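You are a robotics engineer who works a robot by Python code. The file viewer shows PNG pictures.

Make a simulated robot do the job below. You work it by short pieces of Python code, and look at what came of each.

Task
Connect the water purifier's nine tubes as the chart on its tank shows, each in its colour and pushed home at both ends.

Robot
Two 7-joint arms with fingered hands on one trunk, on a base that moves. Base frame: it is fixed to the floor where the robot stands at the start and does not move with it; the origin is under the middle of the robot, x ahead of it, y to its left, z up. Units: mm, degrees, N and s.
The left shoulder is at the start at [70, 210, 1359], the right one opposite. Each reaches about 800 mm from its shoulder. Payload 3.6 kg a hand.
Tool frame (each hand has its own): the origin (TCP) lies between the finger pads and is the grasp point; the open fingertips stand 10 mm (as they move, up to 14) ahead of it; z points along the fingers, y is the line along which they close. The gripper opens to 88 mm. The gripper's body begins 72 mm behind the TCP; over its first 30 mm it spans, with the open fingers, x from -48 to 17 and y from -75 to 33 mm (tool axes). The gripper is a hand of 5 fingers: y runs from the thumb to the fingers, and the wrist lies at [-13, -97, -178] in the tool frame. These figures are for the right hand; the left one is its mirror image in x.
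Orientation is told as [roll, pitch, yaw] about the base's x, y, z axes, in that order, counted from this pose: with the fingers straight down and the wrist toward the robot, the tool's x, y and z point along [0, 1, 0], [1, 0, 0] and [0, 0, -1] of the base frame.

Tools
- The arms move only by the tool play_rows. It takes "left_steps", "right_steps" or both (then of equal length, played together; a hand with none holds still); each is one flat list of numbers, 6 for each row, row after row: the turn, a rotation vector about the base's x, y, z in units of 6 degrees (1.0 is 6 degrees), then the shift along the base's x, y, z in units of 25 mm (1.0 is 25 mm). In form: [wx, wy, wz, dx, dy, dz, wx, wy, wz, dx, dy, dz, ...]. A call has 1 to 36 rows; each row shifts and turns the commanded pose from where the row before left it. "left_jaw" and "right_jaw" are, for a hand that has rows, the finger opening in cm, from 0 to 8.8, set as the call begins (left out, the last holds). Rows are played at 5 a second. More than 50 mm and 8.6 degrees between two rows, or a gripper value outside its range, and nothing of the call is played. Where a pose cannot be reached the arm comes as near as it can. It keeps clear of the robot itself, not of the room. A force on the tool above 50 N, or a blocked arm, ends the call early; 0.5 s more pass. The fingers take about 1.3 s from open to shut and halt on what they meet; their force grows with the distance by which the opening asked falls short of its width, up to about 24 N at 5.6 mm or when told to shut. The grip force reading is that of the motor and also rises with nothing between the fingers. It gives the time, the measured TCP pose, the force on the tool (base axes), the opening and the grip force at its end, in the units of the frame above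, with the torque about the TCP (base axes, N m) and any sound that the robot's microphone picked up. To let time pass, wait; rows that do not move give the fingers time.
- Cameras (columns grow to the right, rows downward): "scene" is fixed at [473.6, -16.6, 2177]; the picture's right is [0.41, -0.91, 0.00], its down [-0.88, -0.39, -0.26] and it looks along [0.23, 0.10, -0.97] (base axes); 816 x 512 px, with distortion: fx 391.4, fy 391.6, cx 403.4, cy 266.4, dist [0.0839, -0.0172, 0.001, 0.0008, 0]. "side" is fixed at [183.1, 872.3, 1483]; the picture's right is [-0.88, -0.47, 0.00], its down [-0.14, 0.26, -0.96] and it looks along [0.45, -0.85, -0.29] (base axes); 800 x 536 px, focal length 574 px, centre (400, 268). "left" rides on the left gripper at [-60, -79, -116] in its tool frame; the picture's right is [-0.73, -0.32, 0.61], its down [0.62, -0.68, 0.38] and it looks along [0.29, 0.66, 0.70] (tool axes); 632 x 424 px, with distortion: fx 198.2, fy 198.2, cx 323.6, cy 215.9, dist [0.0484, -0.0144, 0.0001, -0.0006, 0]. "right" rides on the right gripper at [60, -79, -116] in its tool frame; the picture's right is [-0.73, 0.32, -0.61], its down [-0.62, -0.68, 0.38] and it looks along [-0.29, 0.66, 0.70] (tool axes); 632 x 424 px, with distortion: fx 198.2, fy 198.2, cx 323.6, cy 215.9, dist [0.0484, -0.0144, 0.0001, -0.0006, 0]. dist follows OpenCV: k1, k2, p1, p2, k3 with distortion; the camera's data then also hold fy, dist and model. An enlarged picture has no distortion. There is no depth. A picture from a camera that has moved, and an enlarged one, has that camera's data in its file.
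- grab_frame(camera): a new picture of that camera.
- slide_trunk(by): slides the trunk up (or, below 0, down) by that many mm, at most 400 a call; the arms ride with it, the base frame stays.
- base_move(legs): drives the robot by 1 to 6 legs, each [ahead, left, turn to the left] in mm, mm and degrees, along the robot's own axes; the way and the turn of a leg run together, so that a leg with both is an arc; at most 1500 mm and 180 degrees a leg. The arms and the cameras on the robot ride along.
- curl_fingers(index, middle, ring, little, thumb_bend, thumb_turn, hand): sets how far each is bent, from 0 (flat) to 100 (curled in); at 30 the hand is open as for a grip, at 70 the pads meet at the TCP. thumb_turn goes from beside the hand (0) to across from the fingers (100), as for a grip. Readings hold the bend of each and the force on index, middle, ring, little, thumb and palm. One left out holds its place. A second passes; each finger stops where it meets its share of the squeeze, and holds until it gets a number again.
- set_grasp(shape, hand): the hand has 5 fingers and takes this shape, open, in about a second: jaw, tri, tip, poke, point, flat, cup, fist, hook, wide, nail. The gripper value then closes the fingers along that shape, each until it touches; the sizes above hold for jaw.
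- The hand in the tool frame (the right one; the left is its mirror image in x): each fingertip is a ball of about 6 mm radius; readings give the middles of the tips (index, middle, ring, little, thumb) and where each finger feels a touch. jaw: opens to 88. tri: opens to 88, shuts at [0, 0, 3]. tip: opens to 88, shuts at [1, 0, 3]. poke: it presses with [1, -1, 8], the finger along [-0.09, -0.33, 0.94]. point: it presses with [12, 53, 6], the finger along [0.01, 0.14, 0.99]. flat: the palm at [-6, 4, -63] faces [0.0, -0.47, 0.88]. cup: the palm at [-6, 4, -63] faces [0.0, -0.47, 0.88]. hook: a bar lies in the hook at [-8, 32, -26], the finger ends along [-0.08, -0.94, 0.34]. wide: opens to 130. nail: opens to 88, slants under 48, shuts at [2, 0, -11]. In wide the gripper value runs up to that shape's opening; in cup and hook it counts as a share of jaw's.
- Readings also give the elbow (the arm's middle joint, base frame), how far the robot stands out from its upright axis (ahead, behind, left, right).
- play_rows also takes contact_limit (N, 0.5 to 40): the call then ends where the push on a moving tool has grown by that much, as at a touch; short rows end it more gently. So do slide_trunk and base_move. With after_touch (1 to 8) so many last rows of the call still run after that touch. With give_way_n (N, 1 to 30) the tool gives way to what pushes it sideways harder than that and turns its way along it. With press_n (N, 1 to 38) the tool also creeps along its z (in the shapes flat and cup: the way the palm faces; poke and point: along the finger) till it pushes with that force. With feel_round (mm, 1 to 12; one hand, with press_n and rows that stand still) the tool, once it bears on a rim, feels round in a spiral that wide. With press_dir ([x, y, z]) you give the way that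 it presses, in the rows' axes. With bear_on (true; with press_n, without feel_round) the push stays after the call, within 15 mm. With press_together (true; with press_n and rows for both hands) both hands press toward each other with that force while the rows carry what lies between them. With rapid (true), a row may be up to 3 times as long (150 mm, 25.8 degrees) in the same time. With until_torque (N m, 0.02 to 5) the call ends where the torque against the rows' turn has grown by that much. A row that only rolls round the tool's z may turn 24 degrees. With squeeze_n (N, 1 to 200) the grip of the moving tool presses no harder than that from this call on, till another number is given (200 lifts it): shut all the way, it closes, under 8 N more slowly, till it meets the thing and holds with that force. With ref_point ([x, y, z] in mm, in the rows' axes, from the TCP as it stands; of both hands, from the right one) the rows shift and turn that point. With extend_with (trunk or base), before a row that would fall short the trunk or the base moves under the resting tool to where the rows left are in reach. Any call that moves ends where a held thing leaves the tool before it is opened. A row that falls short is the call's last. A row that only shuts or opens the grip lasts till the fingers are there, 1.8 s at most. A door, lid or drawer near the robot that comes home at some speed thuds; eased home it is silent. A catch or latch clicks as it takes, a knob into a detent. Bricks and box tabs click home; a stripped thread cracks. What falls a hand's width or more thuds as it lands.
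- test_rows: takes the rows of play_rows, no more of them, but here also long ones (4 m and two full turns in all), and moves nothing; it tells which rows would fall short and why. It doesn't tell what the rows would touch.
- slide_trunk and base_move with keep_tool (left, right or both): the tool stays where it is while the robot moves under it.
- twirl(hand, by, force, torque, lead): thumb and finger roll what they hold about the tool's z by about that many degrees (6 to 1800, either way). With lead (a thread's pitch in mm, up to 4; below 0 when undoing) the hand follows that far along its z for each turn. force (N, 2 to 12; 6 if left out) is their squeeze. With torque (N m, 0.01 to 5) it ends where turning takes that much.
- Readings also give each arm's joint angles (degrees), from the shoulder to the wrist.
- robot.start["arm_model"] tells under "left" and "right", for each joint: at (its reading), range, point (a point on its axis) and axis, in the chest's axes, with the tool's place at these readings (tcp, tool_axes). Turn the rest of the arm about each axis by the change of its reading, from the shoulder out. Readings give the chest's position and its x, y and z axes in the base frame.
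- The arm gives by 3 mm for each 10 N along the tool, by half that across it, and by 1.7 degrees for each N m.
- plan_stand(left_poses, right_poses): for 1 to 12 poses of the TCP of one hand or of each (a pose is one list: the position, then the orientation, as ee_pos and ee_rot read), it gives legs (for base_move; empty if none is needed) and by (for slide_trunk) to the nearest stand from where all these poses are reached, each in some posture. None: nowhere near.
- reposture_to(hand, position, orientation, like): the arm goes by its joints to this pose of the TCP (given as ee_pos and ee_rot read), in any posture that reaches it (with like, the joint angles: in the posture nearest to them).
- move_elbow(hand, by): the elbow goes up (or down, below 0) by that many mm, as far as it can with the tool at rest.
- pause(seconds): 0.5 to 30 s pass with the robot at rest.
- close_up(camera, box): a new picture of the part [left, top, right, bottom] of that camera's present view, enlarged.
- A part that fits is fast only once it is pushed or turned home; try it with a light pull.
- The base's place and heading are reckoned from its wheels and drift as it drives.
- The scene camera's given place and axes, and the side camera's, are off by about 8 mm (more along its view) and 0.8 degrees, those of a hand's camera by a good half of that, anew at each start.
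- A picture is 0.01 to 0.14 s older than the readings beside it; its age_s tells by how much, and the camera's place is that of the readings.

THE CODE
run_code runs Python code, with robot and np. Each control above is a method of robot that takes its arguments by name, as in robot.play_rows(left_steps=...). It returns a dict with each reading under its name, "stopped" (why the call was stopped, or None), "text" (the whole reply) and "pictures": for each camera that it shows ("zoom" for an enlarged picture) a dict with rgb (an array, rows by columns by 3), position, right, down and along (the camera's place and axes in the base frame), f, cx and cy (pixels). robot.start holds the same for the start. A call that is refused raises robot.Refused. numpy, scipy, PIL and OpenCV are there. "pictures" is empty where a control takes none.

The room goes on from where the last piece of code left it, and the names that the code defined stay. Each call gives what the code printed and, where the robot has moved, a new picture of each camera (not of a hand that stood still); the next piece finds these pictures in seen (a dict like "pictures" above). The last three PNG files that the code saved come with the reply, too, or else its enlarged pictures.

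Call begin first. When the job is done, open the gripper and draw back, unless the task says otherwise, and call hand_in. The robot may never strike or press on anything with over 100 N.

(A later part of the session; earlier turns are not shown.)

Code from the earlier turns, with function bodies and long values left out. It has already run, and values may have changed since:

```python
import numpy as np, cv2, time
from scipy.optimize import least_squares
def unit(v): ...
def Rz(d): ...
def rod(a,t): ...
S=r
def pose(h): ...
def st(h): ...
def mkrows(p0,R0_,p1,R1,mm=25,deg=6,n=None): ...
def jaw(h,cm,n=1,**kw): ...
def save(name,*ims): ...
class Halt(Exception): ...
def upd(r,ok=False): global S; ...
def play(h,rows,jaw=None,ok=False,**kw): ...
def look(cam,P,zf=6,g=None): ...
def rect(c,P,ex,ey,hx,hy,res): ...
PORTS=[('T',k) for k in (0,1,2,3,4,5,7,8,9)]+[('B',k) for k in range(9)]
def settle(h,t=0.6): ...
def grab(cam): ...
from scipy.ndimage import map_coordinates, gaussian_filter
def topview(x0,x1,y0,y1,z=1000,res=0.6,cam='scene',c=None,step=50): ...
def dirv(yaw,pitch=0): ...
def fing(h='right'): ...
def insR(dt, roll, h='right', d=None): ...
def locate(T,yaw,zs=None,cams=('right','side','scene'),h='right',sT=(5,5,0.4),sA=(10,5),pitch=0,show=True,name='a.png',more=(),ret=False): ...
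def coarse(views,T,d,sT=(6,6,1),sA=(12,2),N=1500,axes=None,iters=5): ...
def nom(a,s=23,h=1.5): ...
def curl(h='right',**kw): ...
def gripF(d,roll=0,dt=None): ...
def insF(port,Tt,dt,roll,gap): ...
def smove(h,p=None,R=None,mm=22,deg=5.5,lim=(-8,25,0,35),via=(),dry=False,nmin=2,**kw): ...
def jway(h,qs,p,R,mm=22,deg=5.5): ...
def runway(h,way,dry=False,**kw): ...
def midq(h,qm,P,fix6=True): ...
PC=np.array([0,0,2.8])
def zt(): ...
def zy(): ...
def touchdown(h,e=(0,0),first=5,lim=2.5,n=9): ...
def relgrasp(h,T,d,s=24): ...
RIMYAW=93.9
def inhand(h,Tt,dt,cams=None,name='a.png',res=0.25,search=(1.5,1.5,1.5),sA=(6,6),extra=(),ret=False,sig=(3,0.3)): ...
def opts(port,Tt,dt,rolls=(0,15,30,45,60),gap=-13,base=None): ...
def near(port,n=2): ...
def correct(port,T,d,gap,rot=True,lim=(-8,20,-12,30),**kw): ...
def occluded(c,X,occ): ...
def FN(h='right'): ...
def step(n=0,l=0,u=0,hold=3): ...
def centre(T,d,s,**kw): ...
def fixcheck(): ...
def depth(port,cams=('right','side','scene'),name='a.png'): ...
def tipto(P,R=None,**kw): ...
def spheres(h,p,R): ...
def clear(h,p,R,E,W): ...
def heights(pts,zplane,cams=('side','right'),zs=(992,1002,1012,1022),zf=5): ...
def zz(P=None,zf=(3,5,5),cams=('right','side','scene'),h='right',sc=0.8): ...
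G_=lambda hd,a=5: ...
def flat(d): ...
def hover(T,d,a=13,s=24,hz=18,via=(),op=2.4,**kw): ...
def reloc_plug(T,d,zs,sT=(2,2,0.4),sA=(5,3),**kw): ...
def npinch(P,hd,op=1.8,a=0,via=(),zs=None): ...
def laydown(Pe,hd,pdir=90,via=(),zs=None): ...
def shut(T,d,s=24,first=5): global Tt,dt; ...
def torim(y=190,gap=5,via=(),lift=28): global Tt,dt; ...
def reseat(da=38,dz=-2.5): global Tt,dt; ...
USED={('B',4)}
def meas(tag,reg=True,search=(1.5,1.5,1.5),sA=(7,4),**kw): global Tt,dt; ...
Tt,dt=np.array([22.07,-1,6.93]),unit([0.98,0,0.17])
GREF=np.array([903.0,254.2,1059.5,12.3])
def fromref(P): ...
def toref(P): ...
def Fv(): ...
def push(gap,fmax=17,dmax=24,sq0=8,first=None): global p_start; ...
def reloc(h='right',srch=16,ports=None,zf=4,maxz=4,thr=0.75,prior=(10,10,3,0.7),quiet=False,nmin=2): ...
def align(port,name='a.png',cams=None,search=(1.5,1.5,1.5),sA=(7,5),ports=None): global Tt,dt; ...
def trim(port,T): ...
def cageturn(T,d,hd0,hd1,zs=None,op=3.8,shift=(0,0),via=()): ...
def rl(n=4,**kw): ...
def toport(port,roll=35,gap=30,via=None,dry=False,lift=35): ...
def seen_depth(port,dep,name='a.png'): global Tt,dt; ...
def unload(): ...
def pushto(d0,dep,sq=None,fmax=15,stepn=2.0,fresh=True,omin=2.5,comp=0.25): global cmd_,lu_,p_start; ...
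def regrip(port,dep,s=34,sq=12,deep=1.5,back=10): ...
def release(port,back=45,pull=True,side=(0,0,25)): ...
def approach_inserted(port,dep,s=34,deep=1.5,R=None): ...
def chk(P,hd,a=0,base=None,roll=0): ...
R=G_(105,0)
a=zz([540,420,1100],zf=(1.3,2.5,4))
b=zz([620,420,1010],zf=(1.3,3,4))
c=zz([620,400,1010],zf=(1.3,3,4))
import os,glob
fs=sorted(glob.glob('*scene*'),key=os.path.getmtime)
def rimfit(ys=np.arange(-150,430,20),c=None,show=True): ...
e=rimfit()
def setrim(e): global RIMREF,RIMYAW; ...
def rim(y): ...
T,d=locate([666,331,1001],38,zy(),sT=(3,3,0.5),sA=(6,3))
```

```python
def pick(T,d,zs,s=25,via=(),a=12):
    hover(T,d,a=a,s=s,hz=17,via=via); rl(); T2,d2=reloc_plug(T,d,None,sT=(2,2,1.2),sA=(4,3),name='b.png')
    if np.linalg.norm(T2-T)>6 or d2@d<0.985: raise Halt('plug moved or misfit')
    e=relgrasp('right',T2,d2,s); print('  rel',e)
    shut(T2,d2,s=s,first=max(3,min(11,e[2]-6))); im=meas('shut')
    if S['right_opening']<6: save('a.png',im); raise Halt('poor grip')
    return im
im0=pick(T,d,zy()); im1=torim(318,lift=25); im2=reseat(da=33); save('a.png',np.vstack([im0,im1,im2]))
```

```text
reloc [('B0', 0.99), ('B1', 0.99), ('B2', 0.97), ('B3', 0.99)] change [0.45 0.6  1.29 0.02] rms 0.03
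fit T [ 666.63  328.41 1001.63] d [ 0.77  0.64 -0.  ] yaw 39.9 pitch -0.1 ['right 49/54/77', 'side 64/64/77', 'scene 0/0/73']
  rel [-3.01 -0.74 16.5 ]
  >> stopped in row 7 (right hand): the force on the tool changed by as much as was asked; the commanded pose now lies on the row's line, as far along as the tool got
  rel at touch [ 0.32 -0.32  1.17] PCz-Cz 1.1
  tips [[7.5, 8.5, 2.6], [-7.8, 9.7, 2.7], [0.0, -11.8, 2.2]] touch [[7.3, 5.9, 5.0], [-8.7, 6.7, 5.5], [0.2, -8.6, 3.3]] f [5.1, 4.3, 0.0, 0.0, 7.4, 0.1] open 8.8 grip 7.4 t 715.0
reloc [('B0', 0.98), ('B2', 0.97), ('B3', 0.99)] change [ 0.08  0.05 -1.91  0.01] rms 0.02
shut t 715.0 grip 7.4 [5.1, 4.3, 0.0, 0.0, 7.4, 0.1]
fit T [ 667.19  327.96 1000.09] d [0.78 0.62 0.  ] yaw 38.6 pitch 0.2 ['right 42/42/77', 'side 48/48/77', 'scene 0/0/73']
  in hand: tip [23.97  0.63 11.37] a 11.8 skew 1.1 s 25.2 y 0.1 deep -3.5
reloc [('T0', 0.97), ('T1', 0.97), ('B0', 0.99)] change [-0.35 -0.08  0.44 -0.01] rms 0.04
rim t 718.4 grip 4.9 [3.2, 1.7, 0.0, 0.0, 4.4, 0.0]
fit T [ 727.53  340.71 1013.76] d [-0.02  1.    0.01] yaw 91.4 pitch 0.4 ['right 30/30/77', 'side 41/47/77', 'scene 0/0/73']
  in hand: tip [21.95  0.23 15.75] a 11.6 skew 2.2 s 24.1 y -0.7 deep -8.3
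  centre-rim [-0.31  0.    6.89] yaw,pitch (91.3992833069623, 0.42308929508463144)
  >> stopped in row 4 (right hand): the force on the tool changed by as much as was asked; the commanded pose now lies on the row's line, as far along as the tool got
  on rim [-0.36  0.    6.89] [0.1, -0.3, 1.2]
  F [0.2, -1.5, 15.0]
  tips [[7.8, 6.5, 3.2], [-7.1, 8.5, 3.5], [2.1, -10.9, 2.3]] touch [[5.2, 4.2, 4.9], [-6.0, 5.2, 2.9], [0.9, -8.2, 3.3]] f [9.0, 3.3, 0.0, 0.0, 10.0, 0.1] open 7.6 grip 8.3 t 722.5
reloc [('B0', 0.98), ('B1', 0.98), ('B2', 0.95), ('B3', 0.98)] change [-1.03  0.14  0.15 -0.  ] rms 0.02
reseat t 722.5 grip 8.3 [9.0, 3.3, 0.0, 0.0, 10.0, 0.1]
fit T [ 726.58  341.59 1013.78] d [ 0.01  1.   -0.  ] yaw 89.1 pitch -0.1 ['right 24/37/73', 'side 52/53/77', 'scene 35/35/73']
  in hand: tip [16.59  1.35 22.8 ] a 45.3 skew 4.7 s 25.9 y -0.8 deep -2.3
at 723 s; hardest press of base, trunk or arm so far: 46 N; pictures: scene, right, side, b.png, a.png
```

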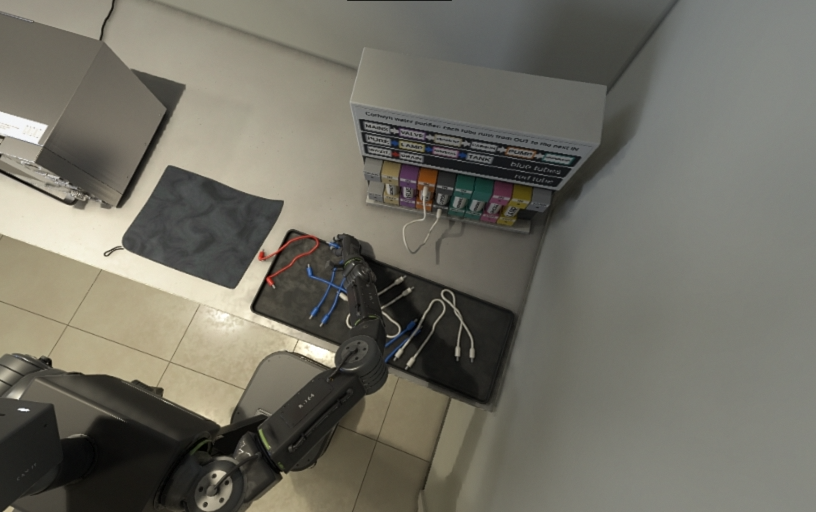

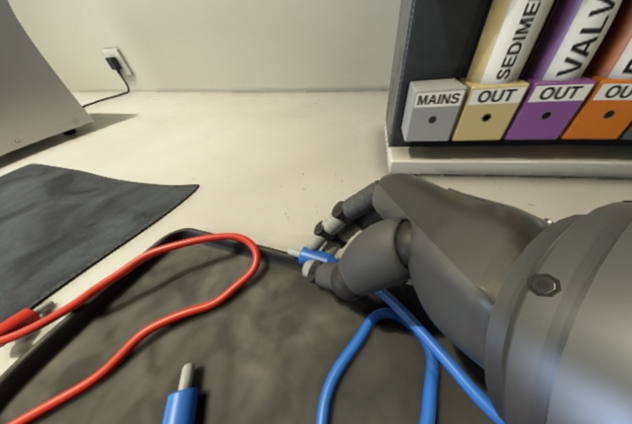

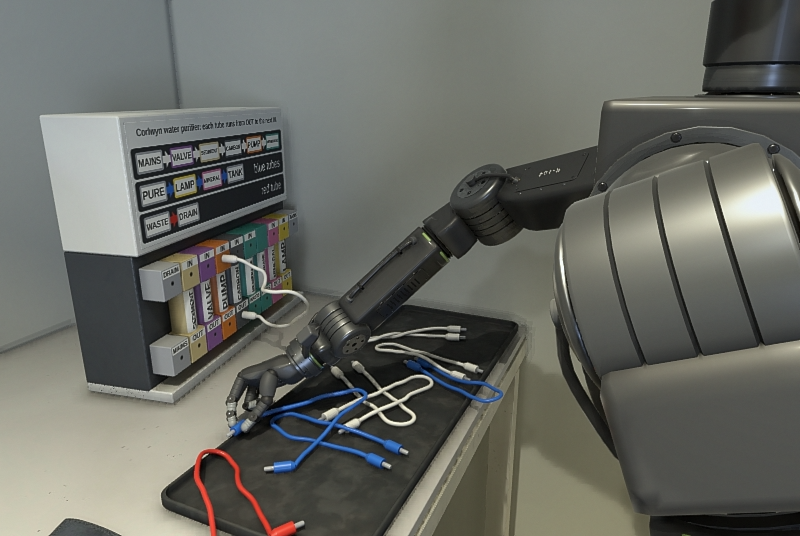

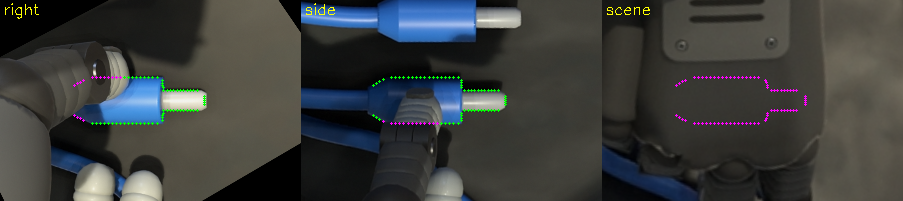

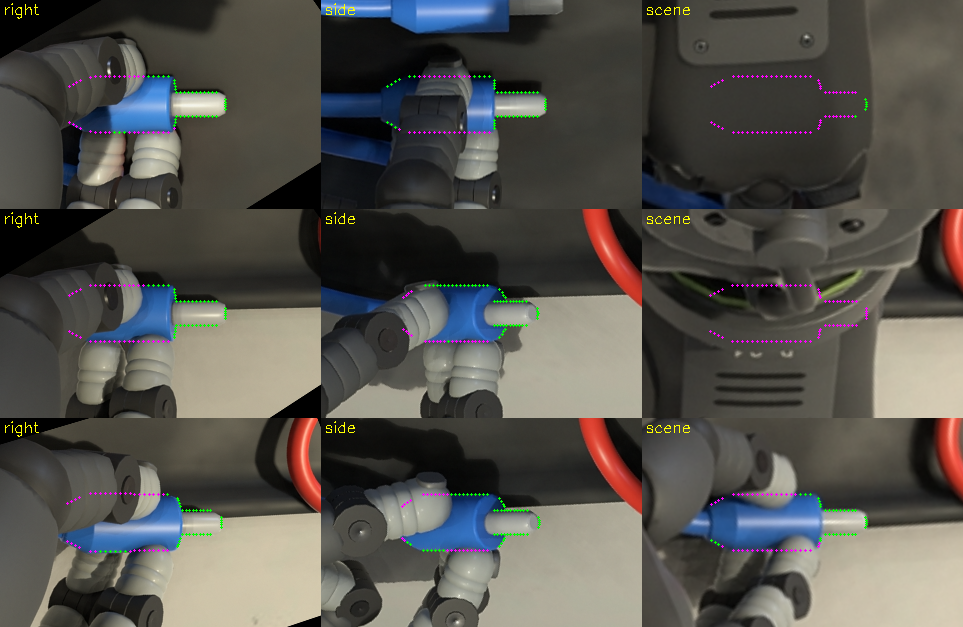

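```python
play('right',[[0]*6]*4,0,squeeze_n=2); print(S['right_wrist_force']); fing()
play('right',[[0]*6]*3,0,squeeze_n=6); print(S['right_wrist_force']); fing(); im=meas('eased'); st('right')
p,R=pose('right'); smove('right',p+[0,0,25],R); im2=meas('up'); save('a.png',np.vstack([im,im2]))
```

```text
[1.6, 0.1, 7.4]
  tips [[8.1, 10.6, 4.3], [-7.3, 9.2, 2.9], [-0.5, -12.1, 3.7]] touch [[6.4, 6.6, 5.1], [-5.7, 3.8, 1.6], [-0.4, -8.4, 2.0]] f [5.7, 0.6, 0.0, 0.1, 2.9, 0.1] open 7.0 grip 2.3 t 723.9
[1.7, -1.1, 5.2]
  tips [[8.1, 10.6, 4.3], [-7.3, 8.4, 4.3], [-0.5, -12.1, 3.7]] touch [[8.3, 5.7, 5.4], [-5.2, 3.7, 2.1], [-0.2, -6.7, 1.4]] f [7.9, 1.2, 0.0, 0.0, 5.9, 0.0] open 6.3 grip 6.1 t 724.9
reloc [('B0', 0.99), ('B1', 0.98), ('B2', 0.96), ('B3', 0.98)] change [ 0.27 -0.6  -0.26 -0.01] rms 0.02
eased t 724.9 grip 6.1 [7.9, 1.2, 0.0, 0.0, 5.9, 0.0]
fit T [ 727.27  341.11 1013.48] d [-0.03  1.   -0.01] yaw 91.5 pitch -0.4 ['right 11/23/73', 'side 51/60/77', 'scene 44/49/73']
  in hand: tip [18.    0.45 20.66] a 45.3 skew 2.3 s 25.4 y -0.5 deep 0.2
right t 724.9 p [728.6, 313.8, 1015.4] rot [44.9, -0.9, 3.8] F [1.7, -1.1, 5.2] M [0.05, 0.0, -0.04] open 6.3 grip 6.1 
   q [76.3, 27.3, -123.4, 65.3, 55.7, 9.2, 93.5] elbow [449.1, 56.0, 1321.7]
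  off target by 3.7 mm 0.1 deg [-1.1  0.6 -3.5]
reloc [('B0', 0.98), ('B1', 0.98), ('B2', 0.95), ('B3', 0.98)] change [0.62 0.75 0.73 0.02] rms 0.02
up t 725.9 grip 4.3 [4.3, 1.2, 0.0, 0.0, 4.7, 0.0]
fit T [ 724.17  341.65 1033.07] d [-0.1   0.99 -0.09] yaw 95.6 pitch -5.3 ['right 36/37/71', 'side 47/54/77', 'scene 40/46/73']
  in hand: tip [16.73 -1.57 22.04] a 50.2 skew -1.9 s 25.5 y -0.7 deep 0.5
at 726 s; hardest press of base, trunk or arm so far: 46 N; pictures: scene, right, side, a.png
```

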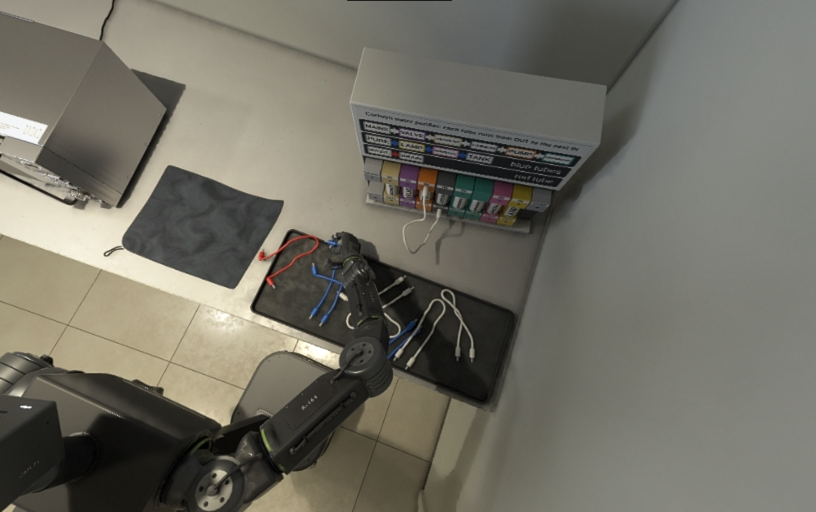

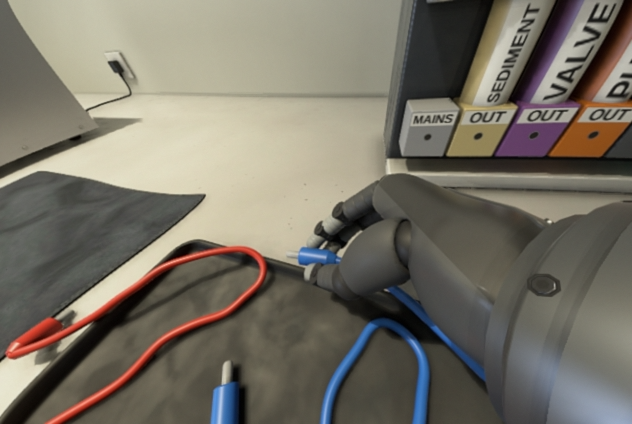

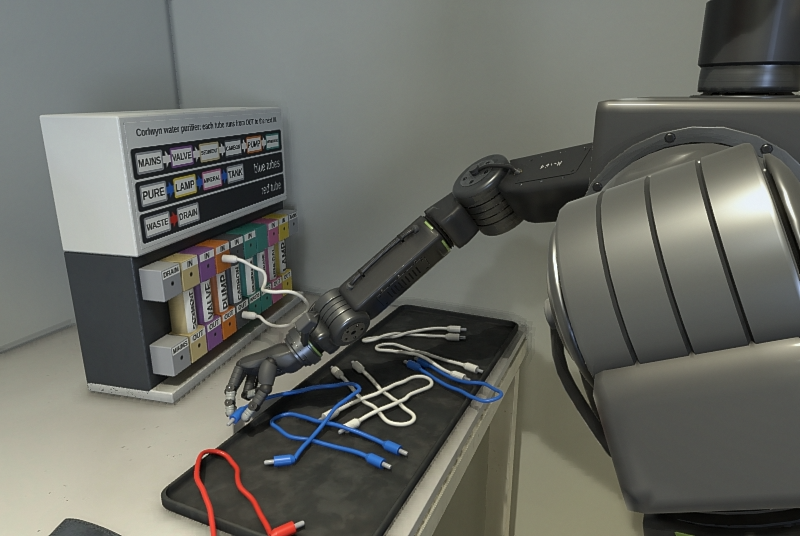

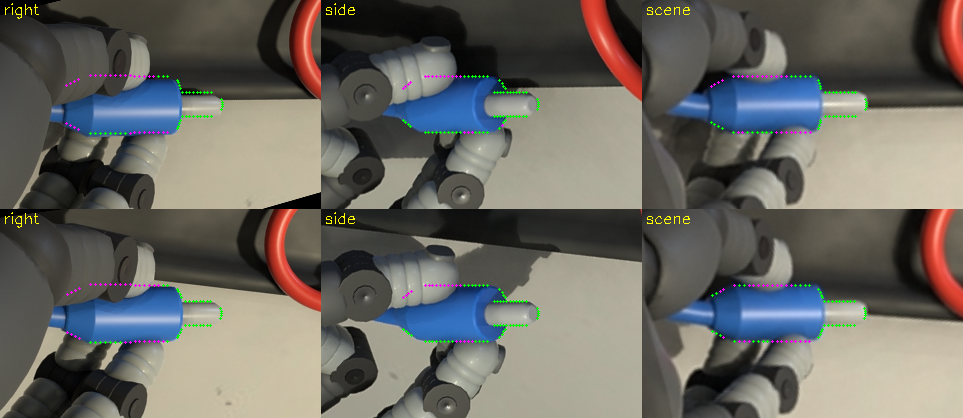

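```python
def drivek(x,y):
    bx,by,bh=S['robot x, y, heading']; d=Rz(-bh)@[x-bx,y-by,0]
    upd(robot.base_move(legs=[[float(d[0]),float(d[1]),0.]],keep_tool='right')); print('base',S['robot x, y, heading']); st('right')
p,R=pose('right'); R1=insR(dt,15,d=dirv(55))
smove('right',(730,40,1230),R1,via=[((690,310,1130),R),((680,260,1230),insR(dt,5,d=dirv(80)))]); st('right'); a=zz([720,60,1130],zf=(1.2,2.5,3))
drivek(290,300); reloc(srch=16,ports=[q for q in PORTS if q not in USED]); im=meas('there',search=(2,2,2),sA=(10,5)); save('a.png',*a); save('b.png',im)
```

```text
>> heard: thud
  >> stopped in row 22 (right hand): the held thing left the tool; the commanded pose is now the measured one
Traceback (most recent call last):
  File "code153", line 5, in <module>
    smove('right',(730,40,1230),R1,via=[((690,310,1130),R),((680,260,1230),insR(dt,5,d=dirv(80)))]); st('right'); a=zz([720,60,1130],zf=(1.2,2.5,3))
    ~~~~~^^^^^^^^^^^^^^^^^^^^^^^^^^^^^^^^^^^^^^^^^^^^^^^^^^^^^^^^^^^^^^^^^^^^^^^^^^^^^^^^^^^^^^^^^^
  File "code66", line 18, in smove
    r=play(h,rows,**kw); guard(h); p1,R1=pose(h); e=np.linalg.norm(p1-p); ea=ang(R1,R)
  File "code9", line 17, in play
    r=upd(robot.play_rows(**a,**kw),ok)
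  File "code9", line 11, in upd
    if (r.get('stopped') and not ok) or bad: raise Halt(str(r.get('stopped')))
                                             ^^^^^^^^^^^^^^^^^^^^^^^^^^^^^^^^^
Halt: stopped in row 22 (right hand): the held thing left the tool; the commanded pose is now the measured one
at 731 s; hardest press of base, trunk or arm so far: 46 N; pictures: scene, right, side
```

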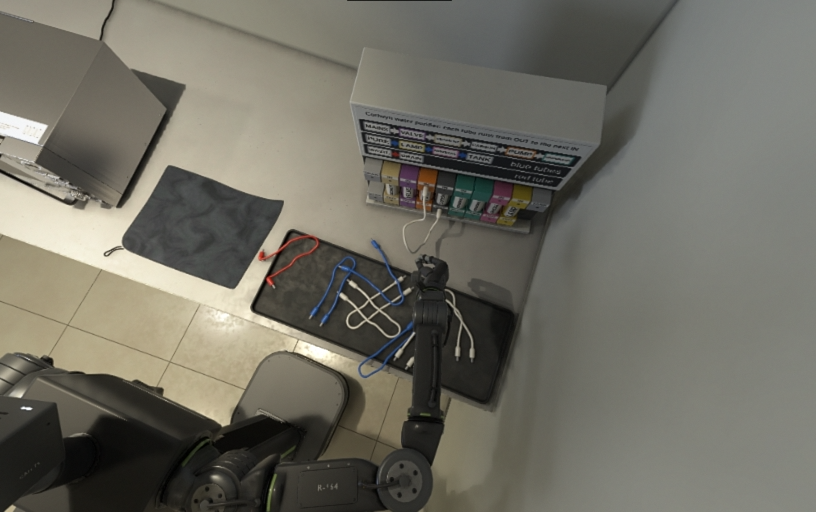

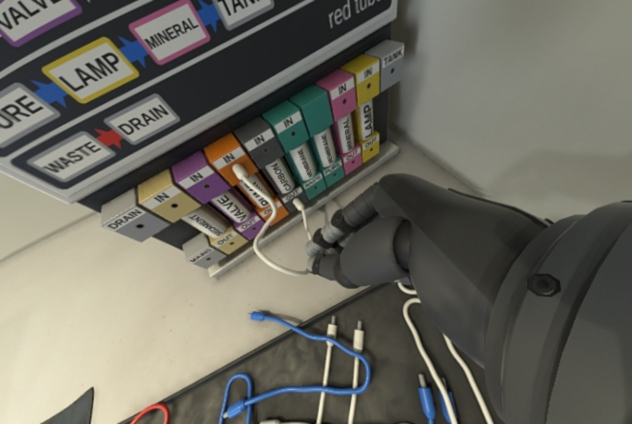

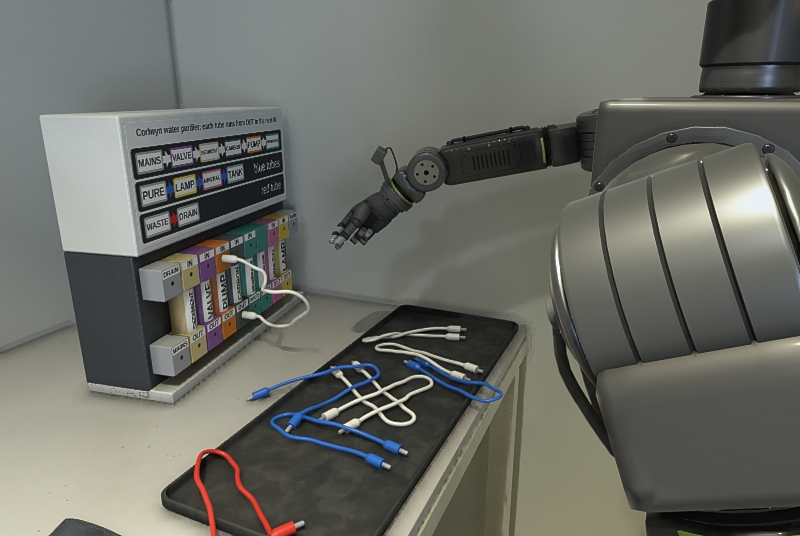

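```python
jaw('right',2.4,2); rl()
save('a.png',topview(480,860,0,400,z=1001,res=0.5), topview(480,860,0,400,z=1001,res=0.5,c=look('side',[680,200,1000],2.5)))
```

```text
reloc [('T4', 0.83), ('T2', 0.97), ('T5', 0.96)] change [-0.75 -1.2   0.8  -0.01] rms 0.01
at 733 s; hardest press of base, trunk or arm so far: 46 N; pictures: scene, right, side, a.png
```

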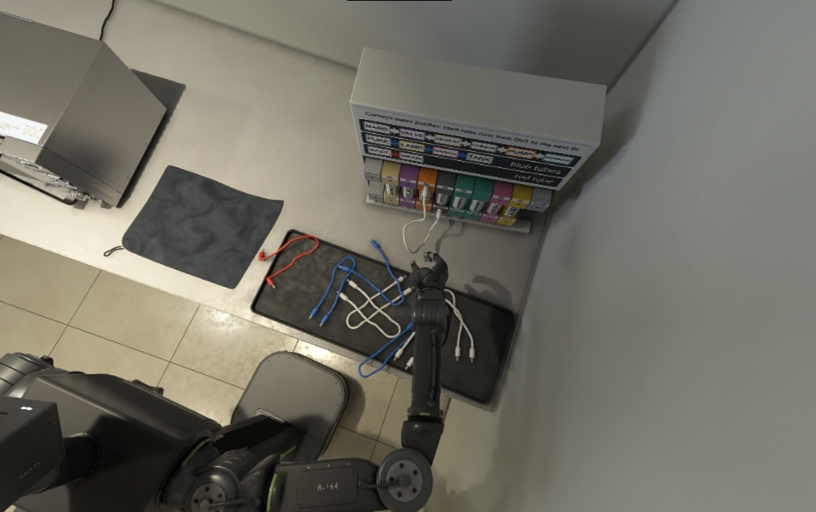

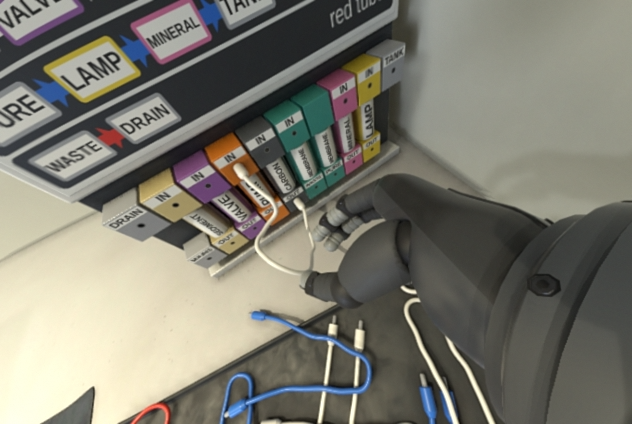

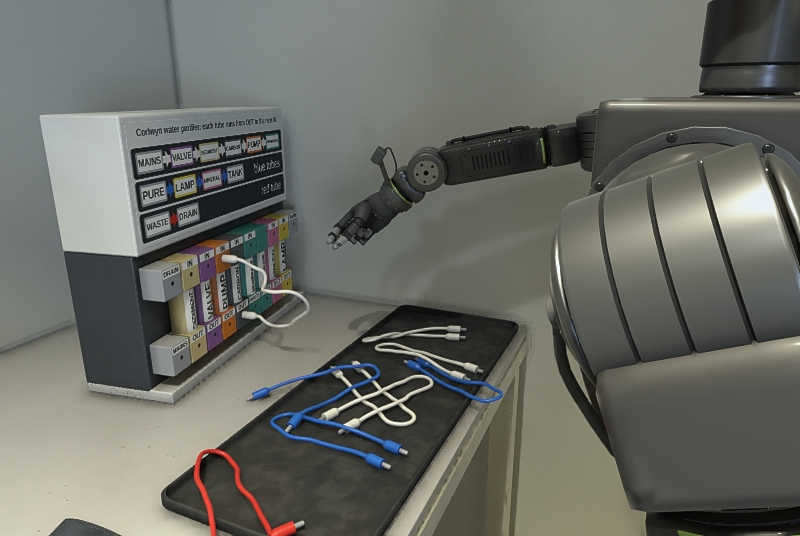

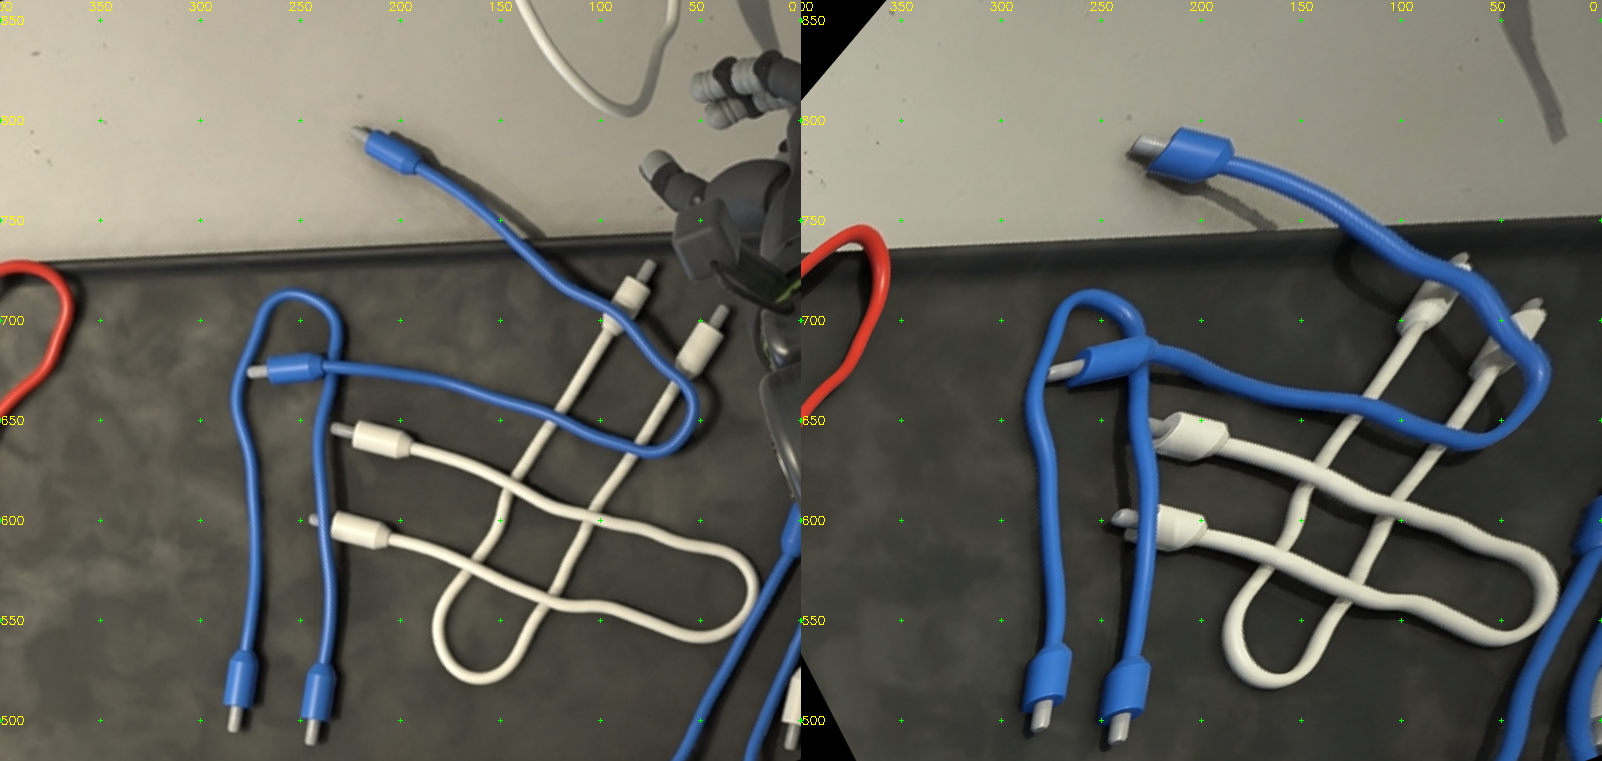

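```python
def drivek(x,y):
    bx,by,bh=S['robot x, y, heading']; d=Rz(-bh)@[x-bx,y-by,0]
    upd(robot.base_move(legs=[[float(d[0]),float(d[1]),0.]],keep_tool='right')); print('base',S['robot x, y, heading']); st('right')
Tw=toref([795,224,993])
smove('right',(750,190,1120),G_(80,20)); drivek(285,310); reloc(srch=16,ports=[q for q in PORTS if q not in USED]); rl()
T,d=locate(fromref(Tw),58,None,pitch=-12,sT=(3,3,2),sA=(8,8)); hover(T,d,dry=True); chk(tuple(rim(195)+[0,0,7]),93,45); chk(tuple(rim(195)+[0,0,7]),93,12)
```

```text
base [282.3, 308.7, -0.7]
right t 740.5 p [742.7, 188.8, 1120.7] rot [20.2, 0.0, -10.4] F [0.0, -0.4, 0.3] M [0.02, 0.01, 0.01] open 24.2 grip 0.1 
   q [87.6, 52.0, -112.9, 129.1, 28.7, -60.4, 115.4] elbow [556.8, -131.2, 1380.2]
reloc [('T0', 0.97), ('T1', 0.97), ('T2', 0.95), ('T4', 0.78), ('T5', 0.96), ('T7', 0.99), ('T8', 0.98), ('T9', 0.99), ('B0', 0.99), ('B1', 0.99), ('B2', 0.98)] change [-1.4   2.44 -1.49 -0.03] rms 0.12
reloc [('T0', 0.97), ('T1', 0.98), ('T2', 0.95), ('B0', 0.99)] change [ 0.31  0.02 -0.31  0.01] rms 0.07
fit T [796.19 227.1  992.64] d [ 0.52  0.83 -0.19] yaw 58.1 pitch -10.9 ['right 68/70/71', 'side 69/76/77', 'scene 9/10/71']
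rows 8 clear [ 18.63  97.69  96.93 111.15] margin 2 [  74.25   30.17 -112.83  106.1    25.09  -77.45  133.08] [ 611.2   -38.98 1315.88] every row is in reach
(np.float64(732.2050090924156), np.float64(194.99928257739614), np.float64(1013.3087076116603)) 93 None [([54, 57, -98, 107, -5, -13, 127], [498, -147, 1284], 37), ([74, 52, -124, 107, 140, 18, -7], [540, -134, 1328], 23)]
(np.float64(732.2050090924156), np.float64(194.99928257739614), np.float64(1013.3087076116603)) 93 None [([74, 45, -116, 116, 17, -52, 105], [569, -106, 1326], 28), ([46, 48, -81, 116, -161, 59, -99], [510, -115, 1247], 3)]
at 740 s; hardest press of base, trunk or arm so far: 46 N; pictures: scene, right, left, side, a.png
```

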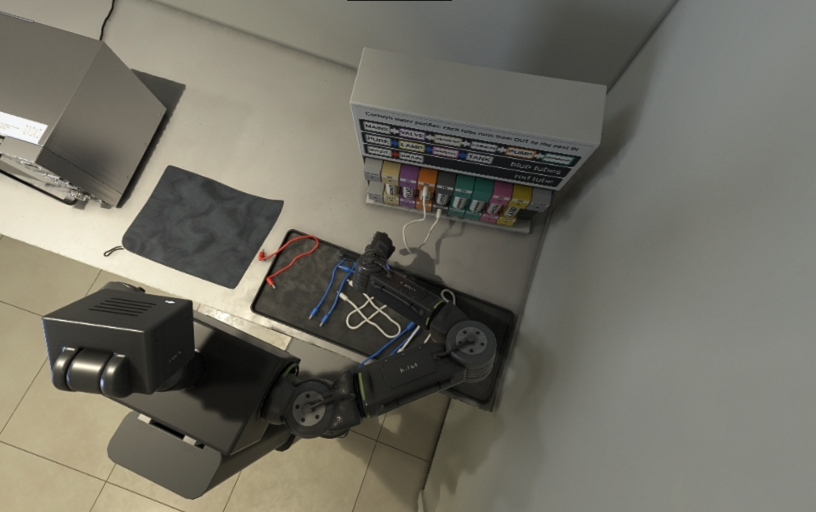

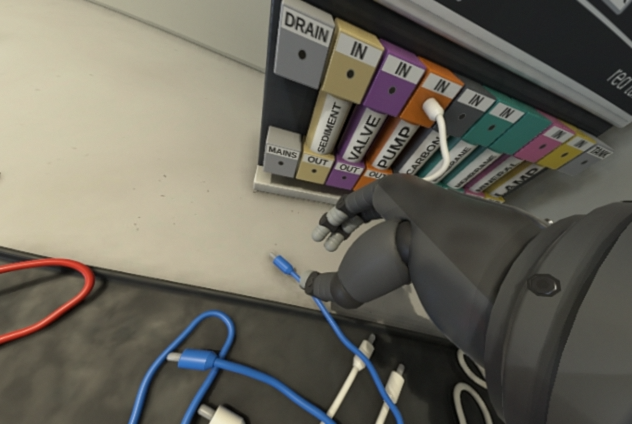

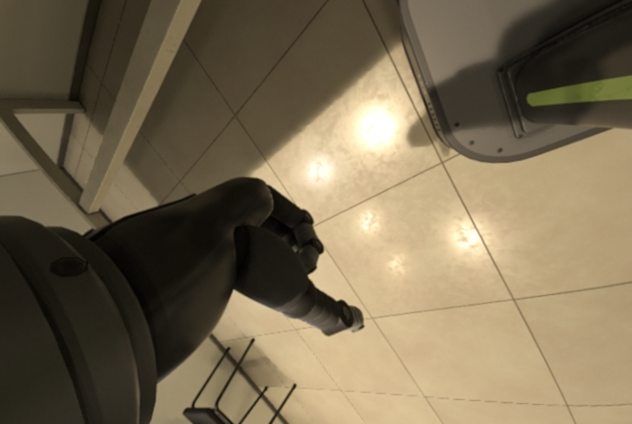

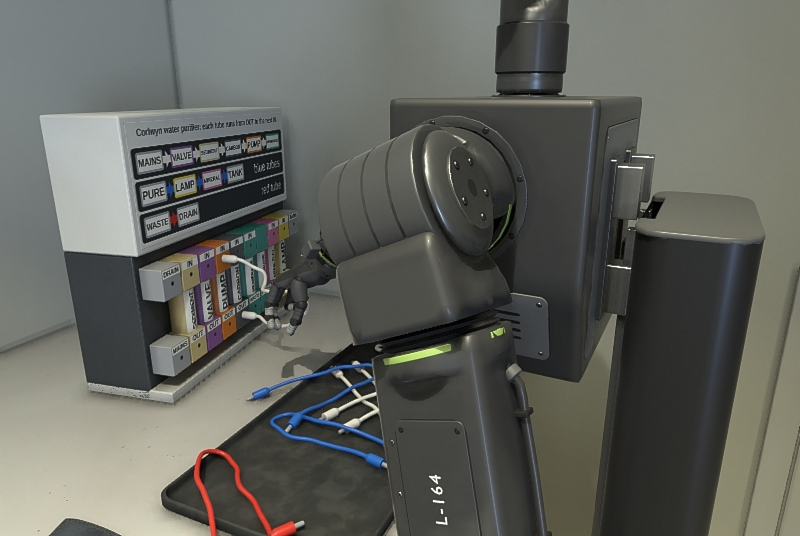

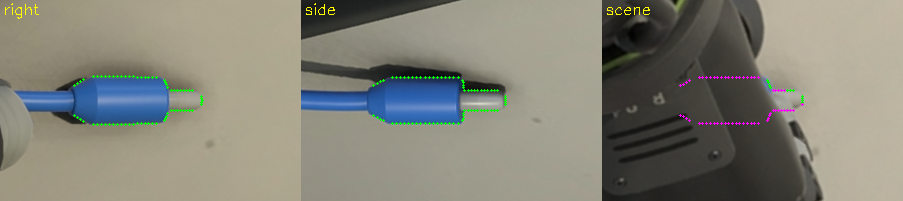

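```python
def shut(T,d,s=24,first=5):
    global Tt,dt
    p,R=pose('right'); C=T-d*s; e=C-(p+R@PC)
    touchdown('right',e[:2],first=first,lim=2.5); p,R=pose('right'); print('  rel at touch',relgrasp('right',T,d,s),'PCz-Cz %.1f'%((p+R@PC)[2]-C[2]))
    play('right',[[0]*6]*4,0,squeeze_n=6,press_n=4.5,press_dir=[0,0,-1]); fing()
    p,R=pose('right'); Tt=R.T@(T-p); dt=R.T@d
def reseat(da=35,dz=-2.0):
    global Tt,dt
    dr=dirv(RIMYAW); p,R=pose('right'); C=p+R@(Tt-dt*24); e=rim(C[1])-C
    if -e[2]-7>0.8: touchdown('right',[e[0],0],first=max(0.5,-e[2]-7-3),lim=2,n=7)
    p,R=pose('right'); C=p+R@(Tt-dt*24); print('  on rim',C-rim(C[1]),S['right_wrist_force'])
    T0=p+R@Tt; d0=R@dt; Rn=rod(unit(np.cross(dr,[0,0,1.])),np.radians(da))@R; Cn=p+R@(Tt-dt*22.5); pn=Cn+[0,0,dz]-Rn@PC
    play('right',mkrows(p,R,pn,Rn,n=8),0,squeeze_n=3); print('  F',S['right_wrist_force']); play('right',[[0]*6]*2,0,squeeze_n=7); fing()
    p,R=pose('right'); Tt=R.T@(T0-p); dt=R.T@dr
    play('right',[[0,0,0,0,0,0.5]]*2+[[0]*6],0,squeeze_n=9); im=meas('reseat',search=(2,2,1.5),sA=(8,4)); return im
im0=pick(T,d,zt(),s=23.5); im1=torim(195,lift=22); im2=reseat(); save('a.png',np.vstack([im0,im1,im2]))
```

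```text
reloc [('B0', 0.98), ('B1', 0.98), ('B2', 0.96), ('B3', 0.99)] change [0.28 0.55 1.04 0.03] rms 0.03
fit T [796.36 227.76 993.79] d [ 0.51  0.84 -0.18] yaw 58.7 pitch -10.5 ['right 50/58/77', 'side 61/66/77', 'scene 0/0/71']
  rel [-2.   -0.65 14.28]
  >> stopped in row 9 (right hand): the force on the tool changed by as much as was asked; the commanded pose now lies on the row's line, as far along as the tool got
  rel at touch [-0.11 -0.21  0.89] PCz-Cz 0.9
  tips [[7.0, 9.4, 4.7], [-8.4, 9.1, 3.3], [0.6, -12.8, 3.6]] touch [[7.2, 5.0, 3.4], [-9.5, 6.4, 7.1], [-0.2, -8.7, 3.4]] f [3.8, 7.2, 0.0, 0.1, 7.0, 0.0] open 6.8 grip 6.1 t 748.1
reloc [('B0', 0.97), ('B1', 0.98), ('B2', 0.95), ('B3', 0.99)] change [ 0.12 -0.28  1.53 -0.02] rms 0.02
shut t 748.1 grip 6.1 [3.8, 7.2, 0.0, 0.1, 7.0, 0.0]
fit T [795.14 228.01 995.  ] d [ 0.49  0.85 -0.2 ] yaw 60.1 pitch -11.3 ['right 37/39/77', 'side 44/45/77', 'scene 0/0/71']
  in hand: tip [21.39 -1.37 11.9 ] a 23.3 skew -2.1 s 23.3 y -0.5 deep 0.1
reloc [('B0', 0.98), ('B1', 0.98), ('B2', 0.95), ('B3', 0.99)] change [ 1.12  1.05 -2.83 -0.03] rms 0.04
rim t 750.7 grip 6.1 [3.8, 3.0, 0.0, 0.1, 6.8, 0.1]
fit T [ 731.23  219.76 1016.03] d [-0.03  1.   -0.  ] yaw 91.8 pitch -0.0 ['right 29/29/77', 'side 37/45/69', 'scene 29/29/75']
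  in hand: tip [20.22 -0.91 14.4 ] a 23.2 skew -1.7 s 23.2 y -0.2 deep -2.7
  centre-rim [-1.75  0.    9.99] yaw,pitch (91.80242152839081, -0.010834458912218925)
  >> stopped in row 6 (right hand): the force on the tool changed by as much as was asked; the commanded pose now lies on the row's line, as far along as the tool got
  on rim [-0.67  0.    6.89] [-0.4, 0.8, 1.4]
  F [5.3, 0.3, 18.9]
  tips [[8.8, 8.4, 4.1], [-7.4, 7.3, 2.6], [-0.4, -12.4, 2.8]] touch [[6.7, 4.6, 5.2], [-4.0, 3.9, 0.9], [-33.6, 0.2, -40.3], [-0.1, -8.2, 2.6]] f [5.0, 2.4, 0.0, 21.0, 7.5, 0.0] open 4.8 grip 7.2 t 755.4
reloc [('B2', 0.95), ('B1', 0.98), ('B3', 0.98), ('B0', 0.99)] change [-0.31 -1.17  0.99  0.01] rms 0.03
reseat t 757.2 grip 6.1 [5.5, 1.6, 0.1, 0.1, 6.8, 0.0]
fit T [ 732.29  218.08 1039.38] d [-0.1   0.99  0.07] yaw 95.6 pitch 4.2 ['right 39/40/71', 'side 41/45/69', 'scene 35/43/75']
  in hand: tip [15.45 -1.55 19.61] a 54.2 skew -4.9 s 22.7 y 0.4 deep 2.7
at 759 s; hardest press of base, trunk or arm so far: 46 N; pictures: scene, right, side, b.png, a.png
```

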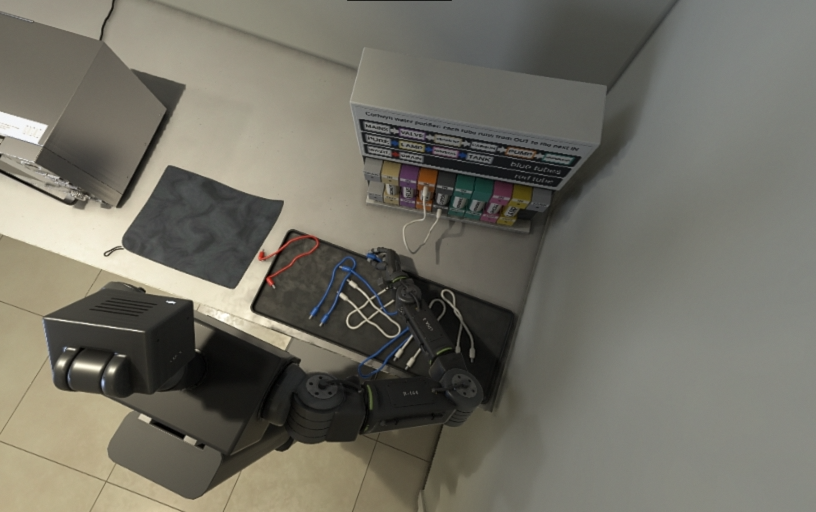

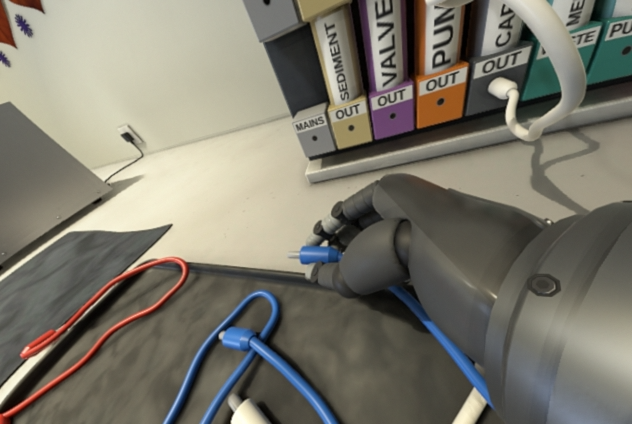

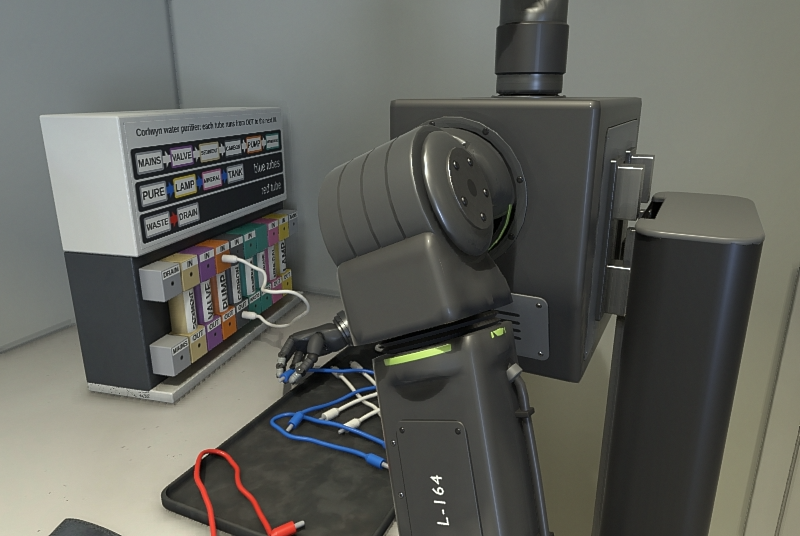

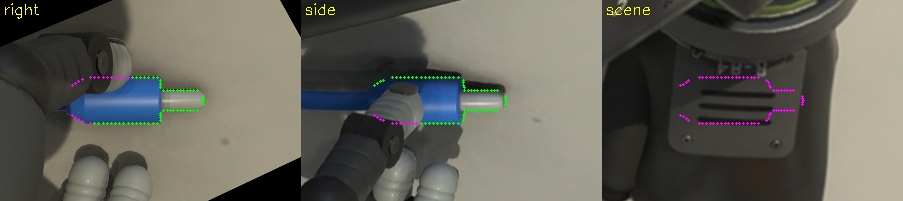

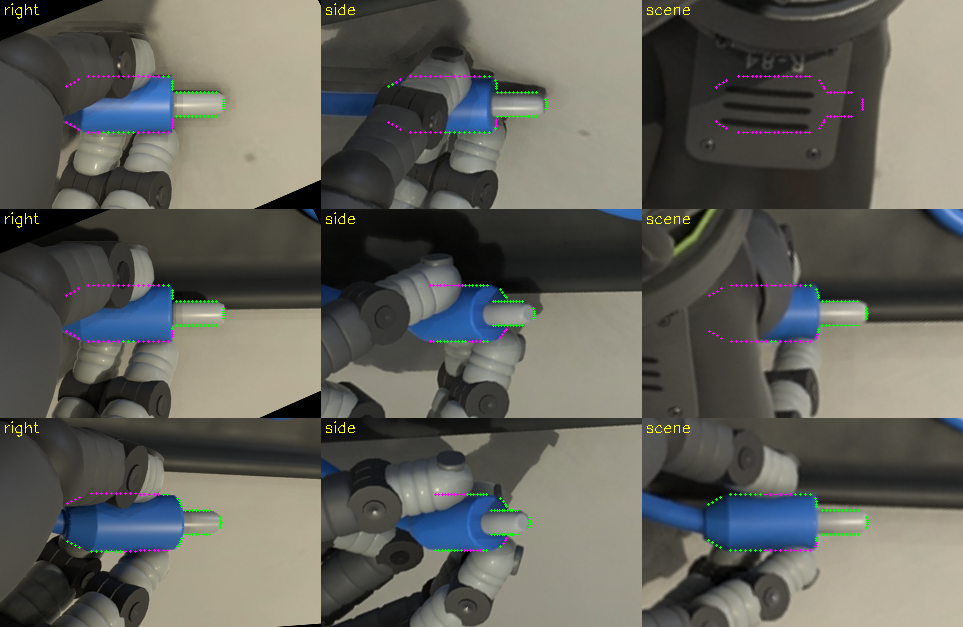

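```python
ims=[]
p,R=pose('right'); R1=insR(dt,15,d=dirv(88))
for z in (1085,1130):
    smove('right',(725,185,z),R1); ims.append(meas('z%d'%z,search=(2,2,1.5),sA=(8,4)))
save('a.png',np.vstack(ims)); save('b.png',*zz([700,170,1060],zf=(1.2,3,3)))
```

```text
reloc [('T0', 0.98), ('B1', 0.99), ('B2', 0.97), ('B0', 0.99)] change [-0.69  0.86 -0.1   0.04] rms 0.11
z1085 t 763.3 grip 3.8 [1.9, 0.0, 0.0, 0.1, 1.9, 0.0]
fit T [ 720.4   205.72 1084.66] d [-0.08  1.   -0.02] yaw 94.7 pitch -1.2 ['right 0/1/73', 'side 18/22/69', 'scene 14/16/75']
  in hand: tip [10.06 -6.97 16.43] a 57.1 skew -11.1 s 17.9 y -3.5 deep 1.1
reloc [('T2', 0.94), ('T0', 0.98), ('B1', 0.98)] change [ 0.24 -0.69  1.03 -0.01] rms 0.02
z1130 t 765.0 grip 3.8 [1.7, 0.1, 0.0, 0.1, 1.8, 0.0]
fit T [ 716.9   202.4  1132.82] d [-0.11  0.99 -0.01] yaw 96.4 pitch -0.3 ['right 3/4/73', 'side 15/25/69', 'scene 4/5/75']
  in hand: tip [ 10.25 -10.01  13.13] a 56.7 skew -12.9 s 16.1 y -6.4 deep 2.9
at 765 s; hardest press of base, trunk or arm so far: 46 N; pictures: scene, right, side, a.png, b.png
```

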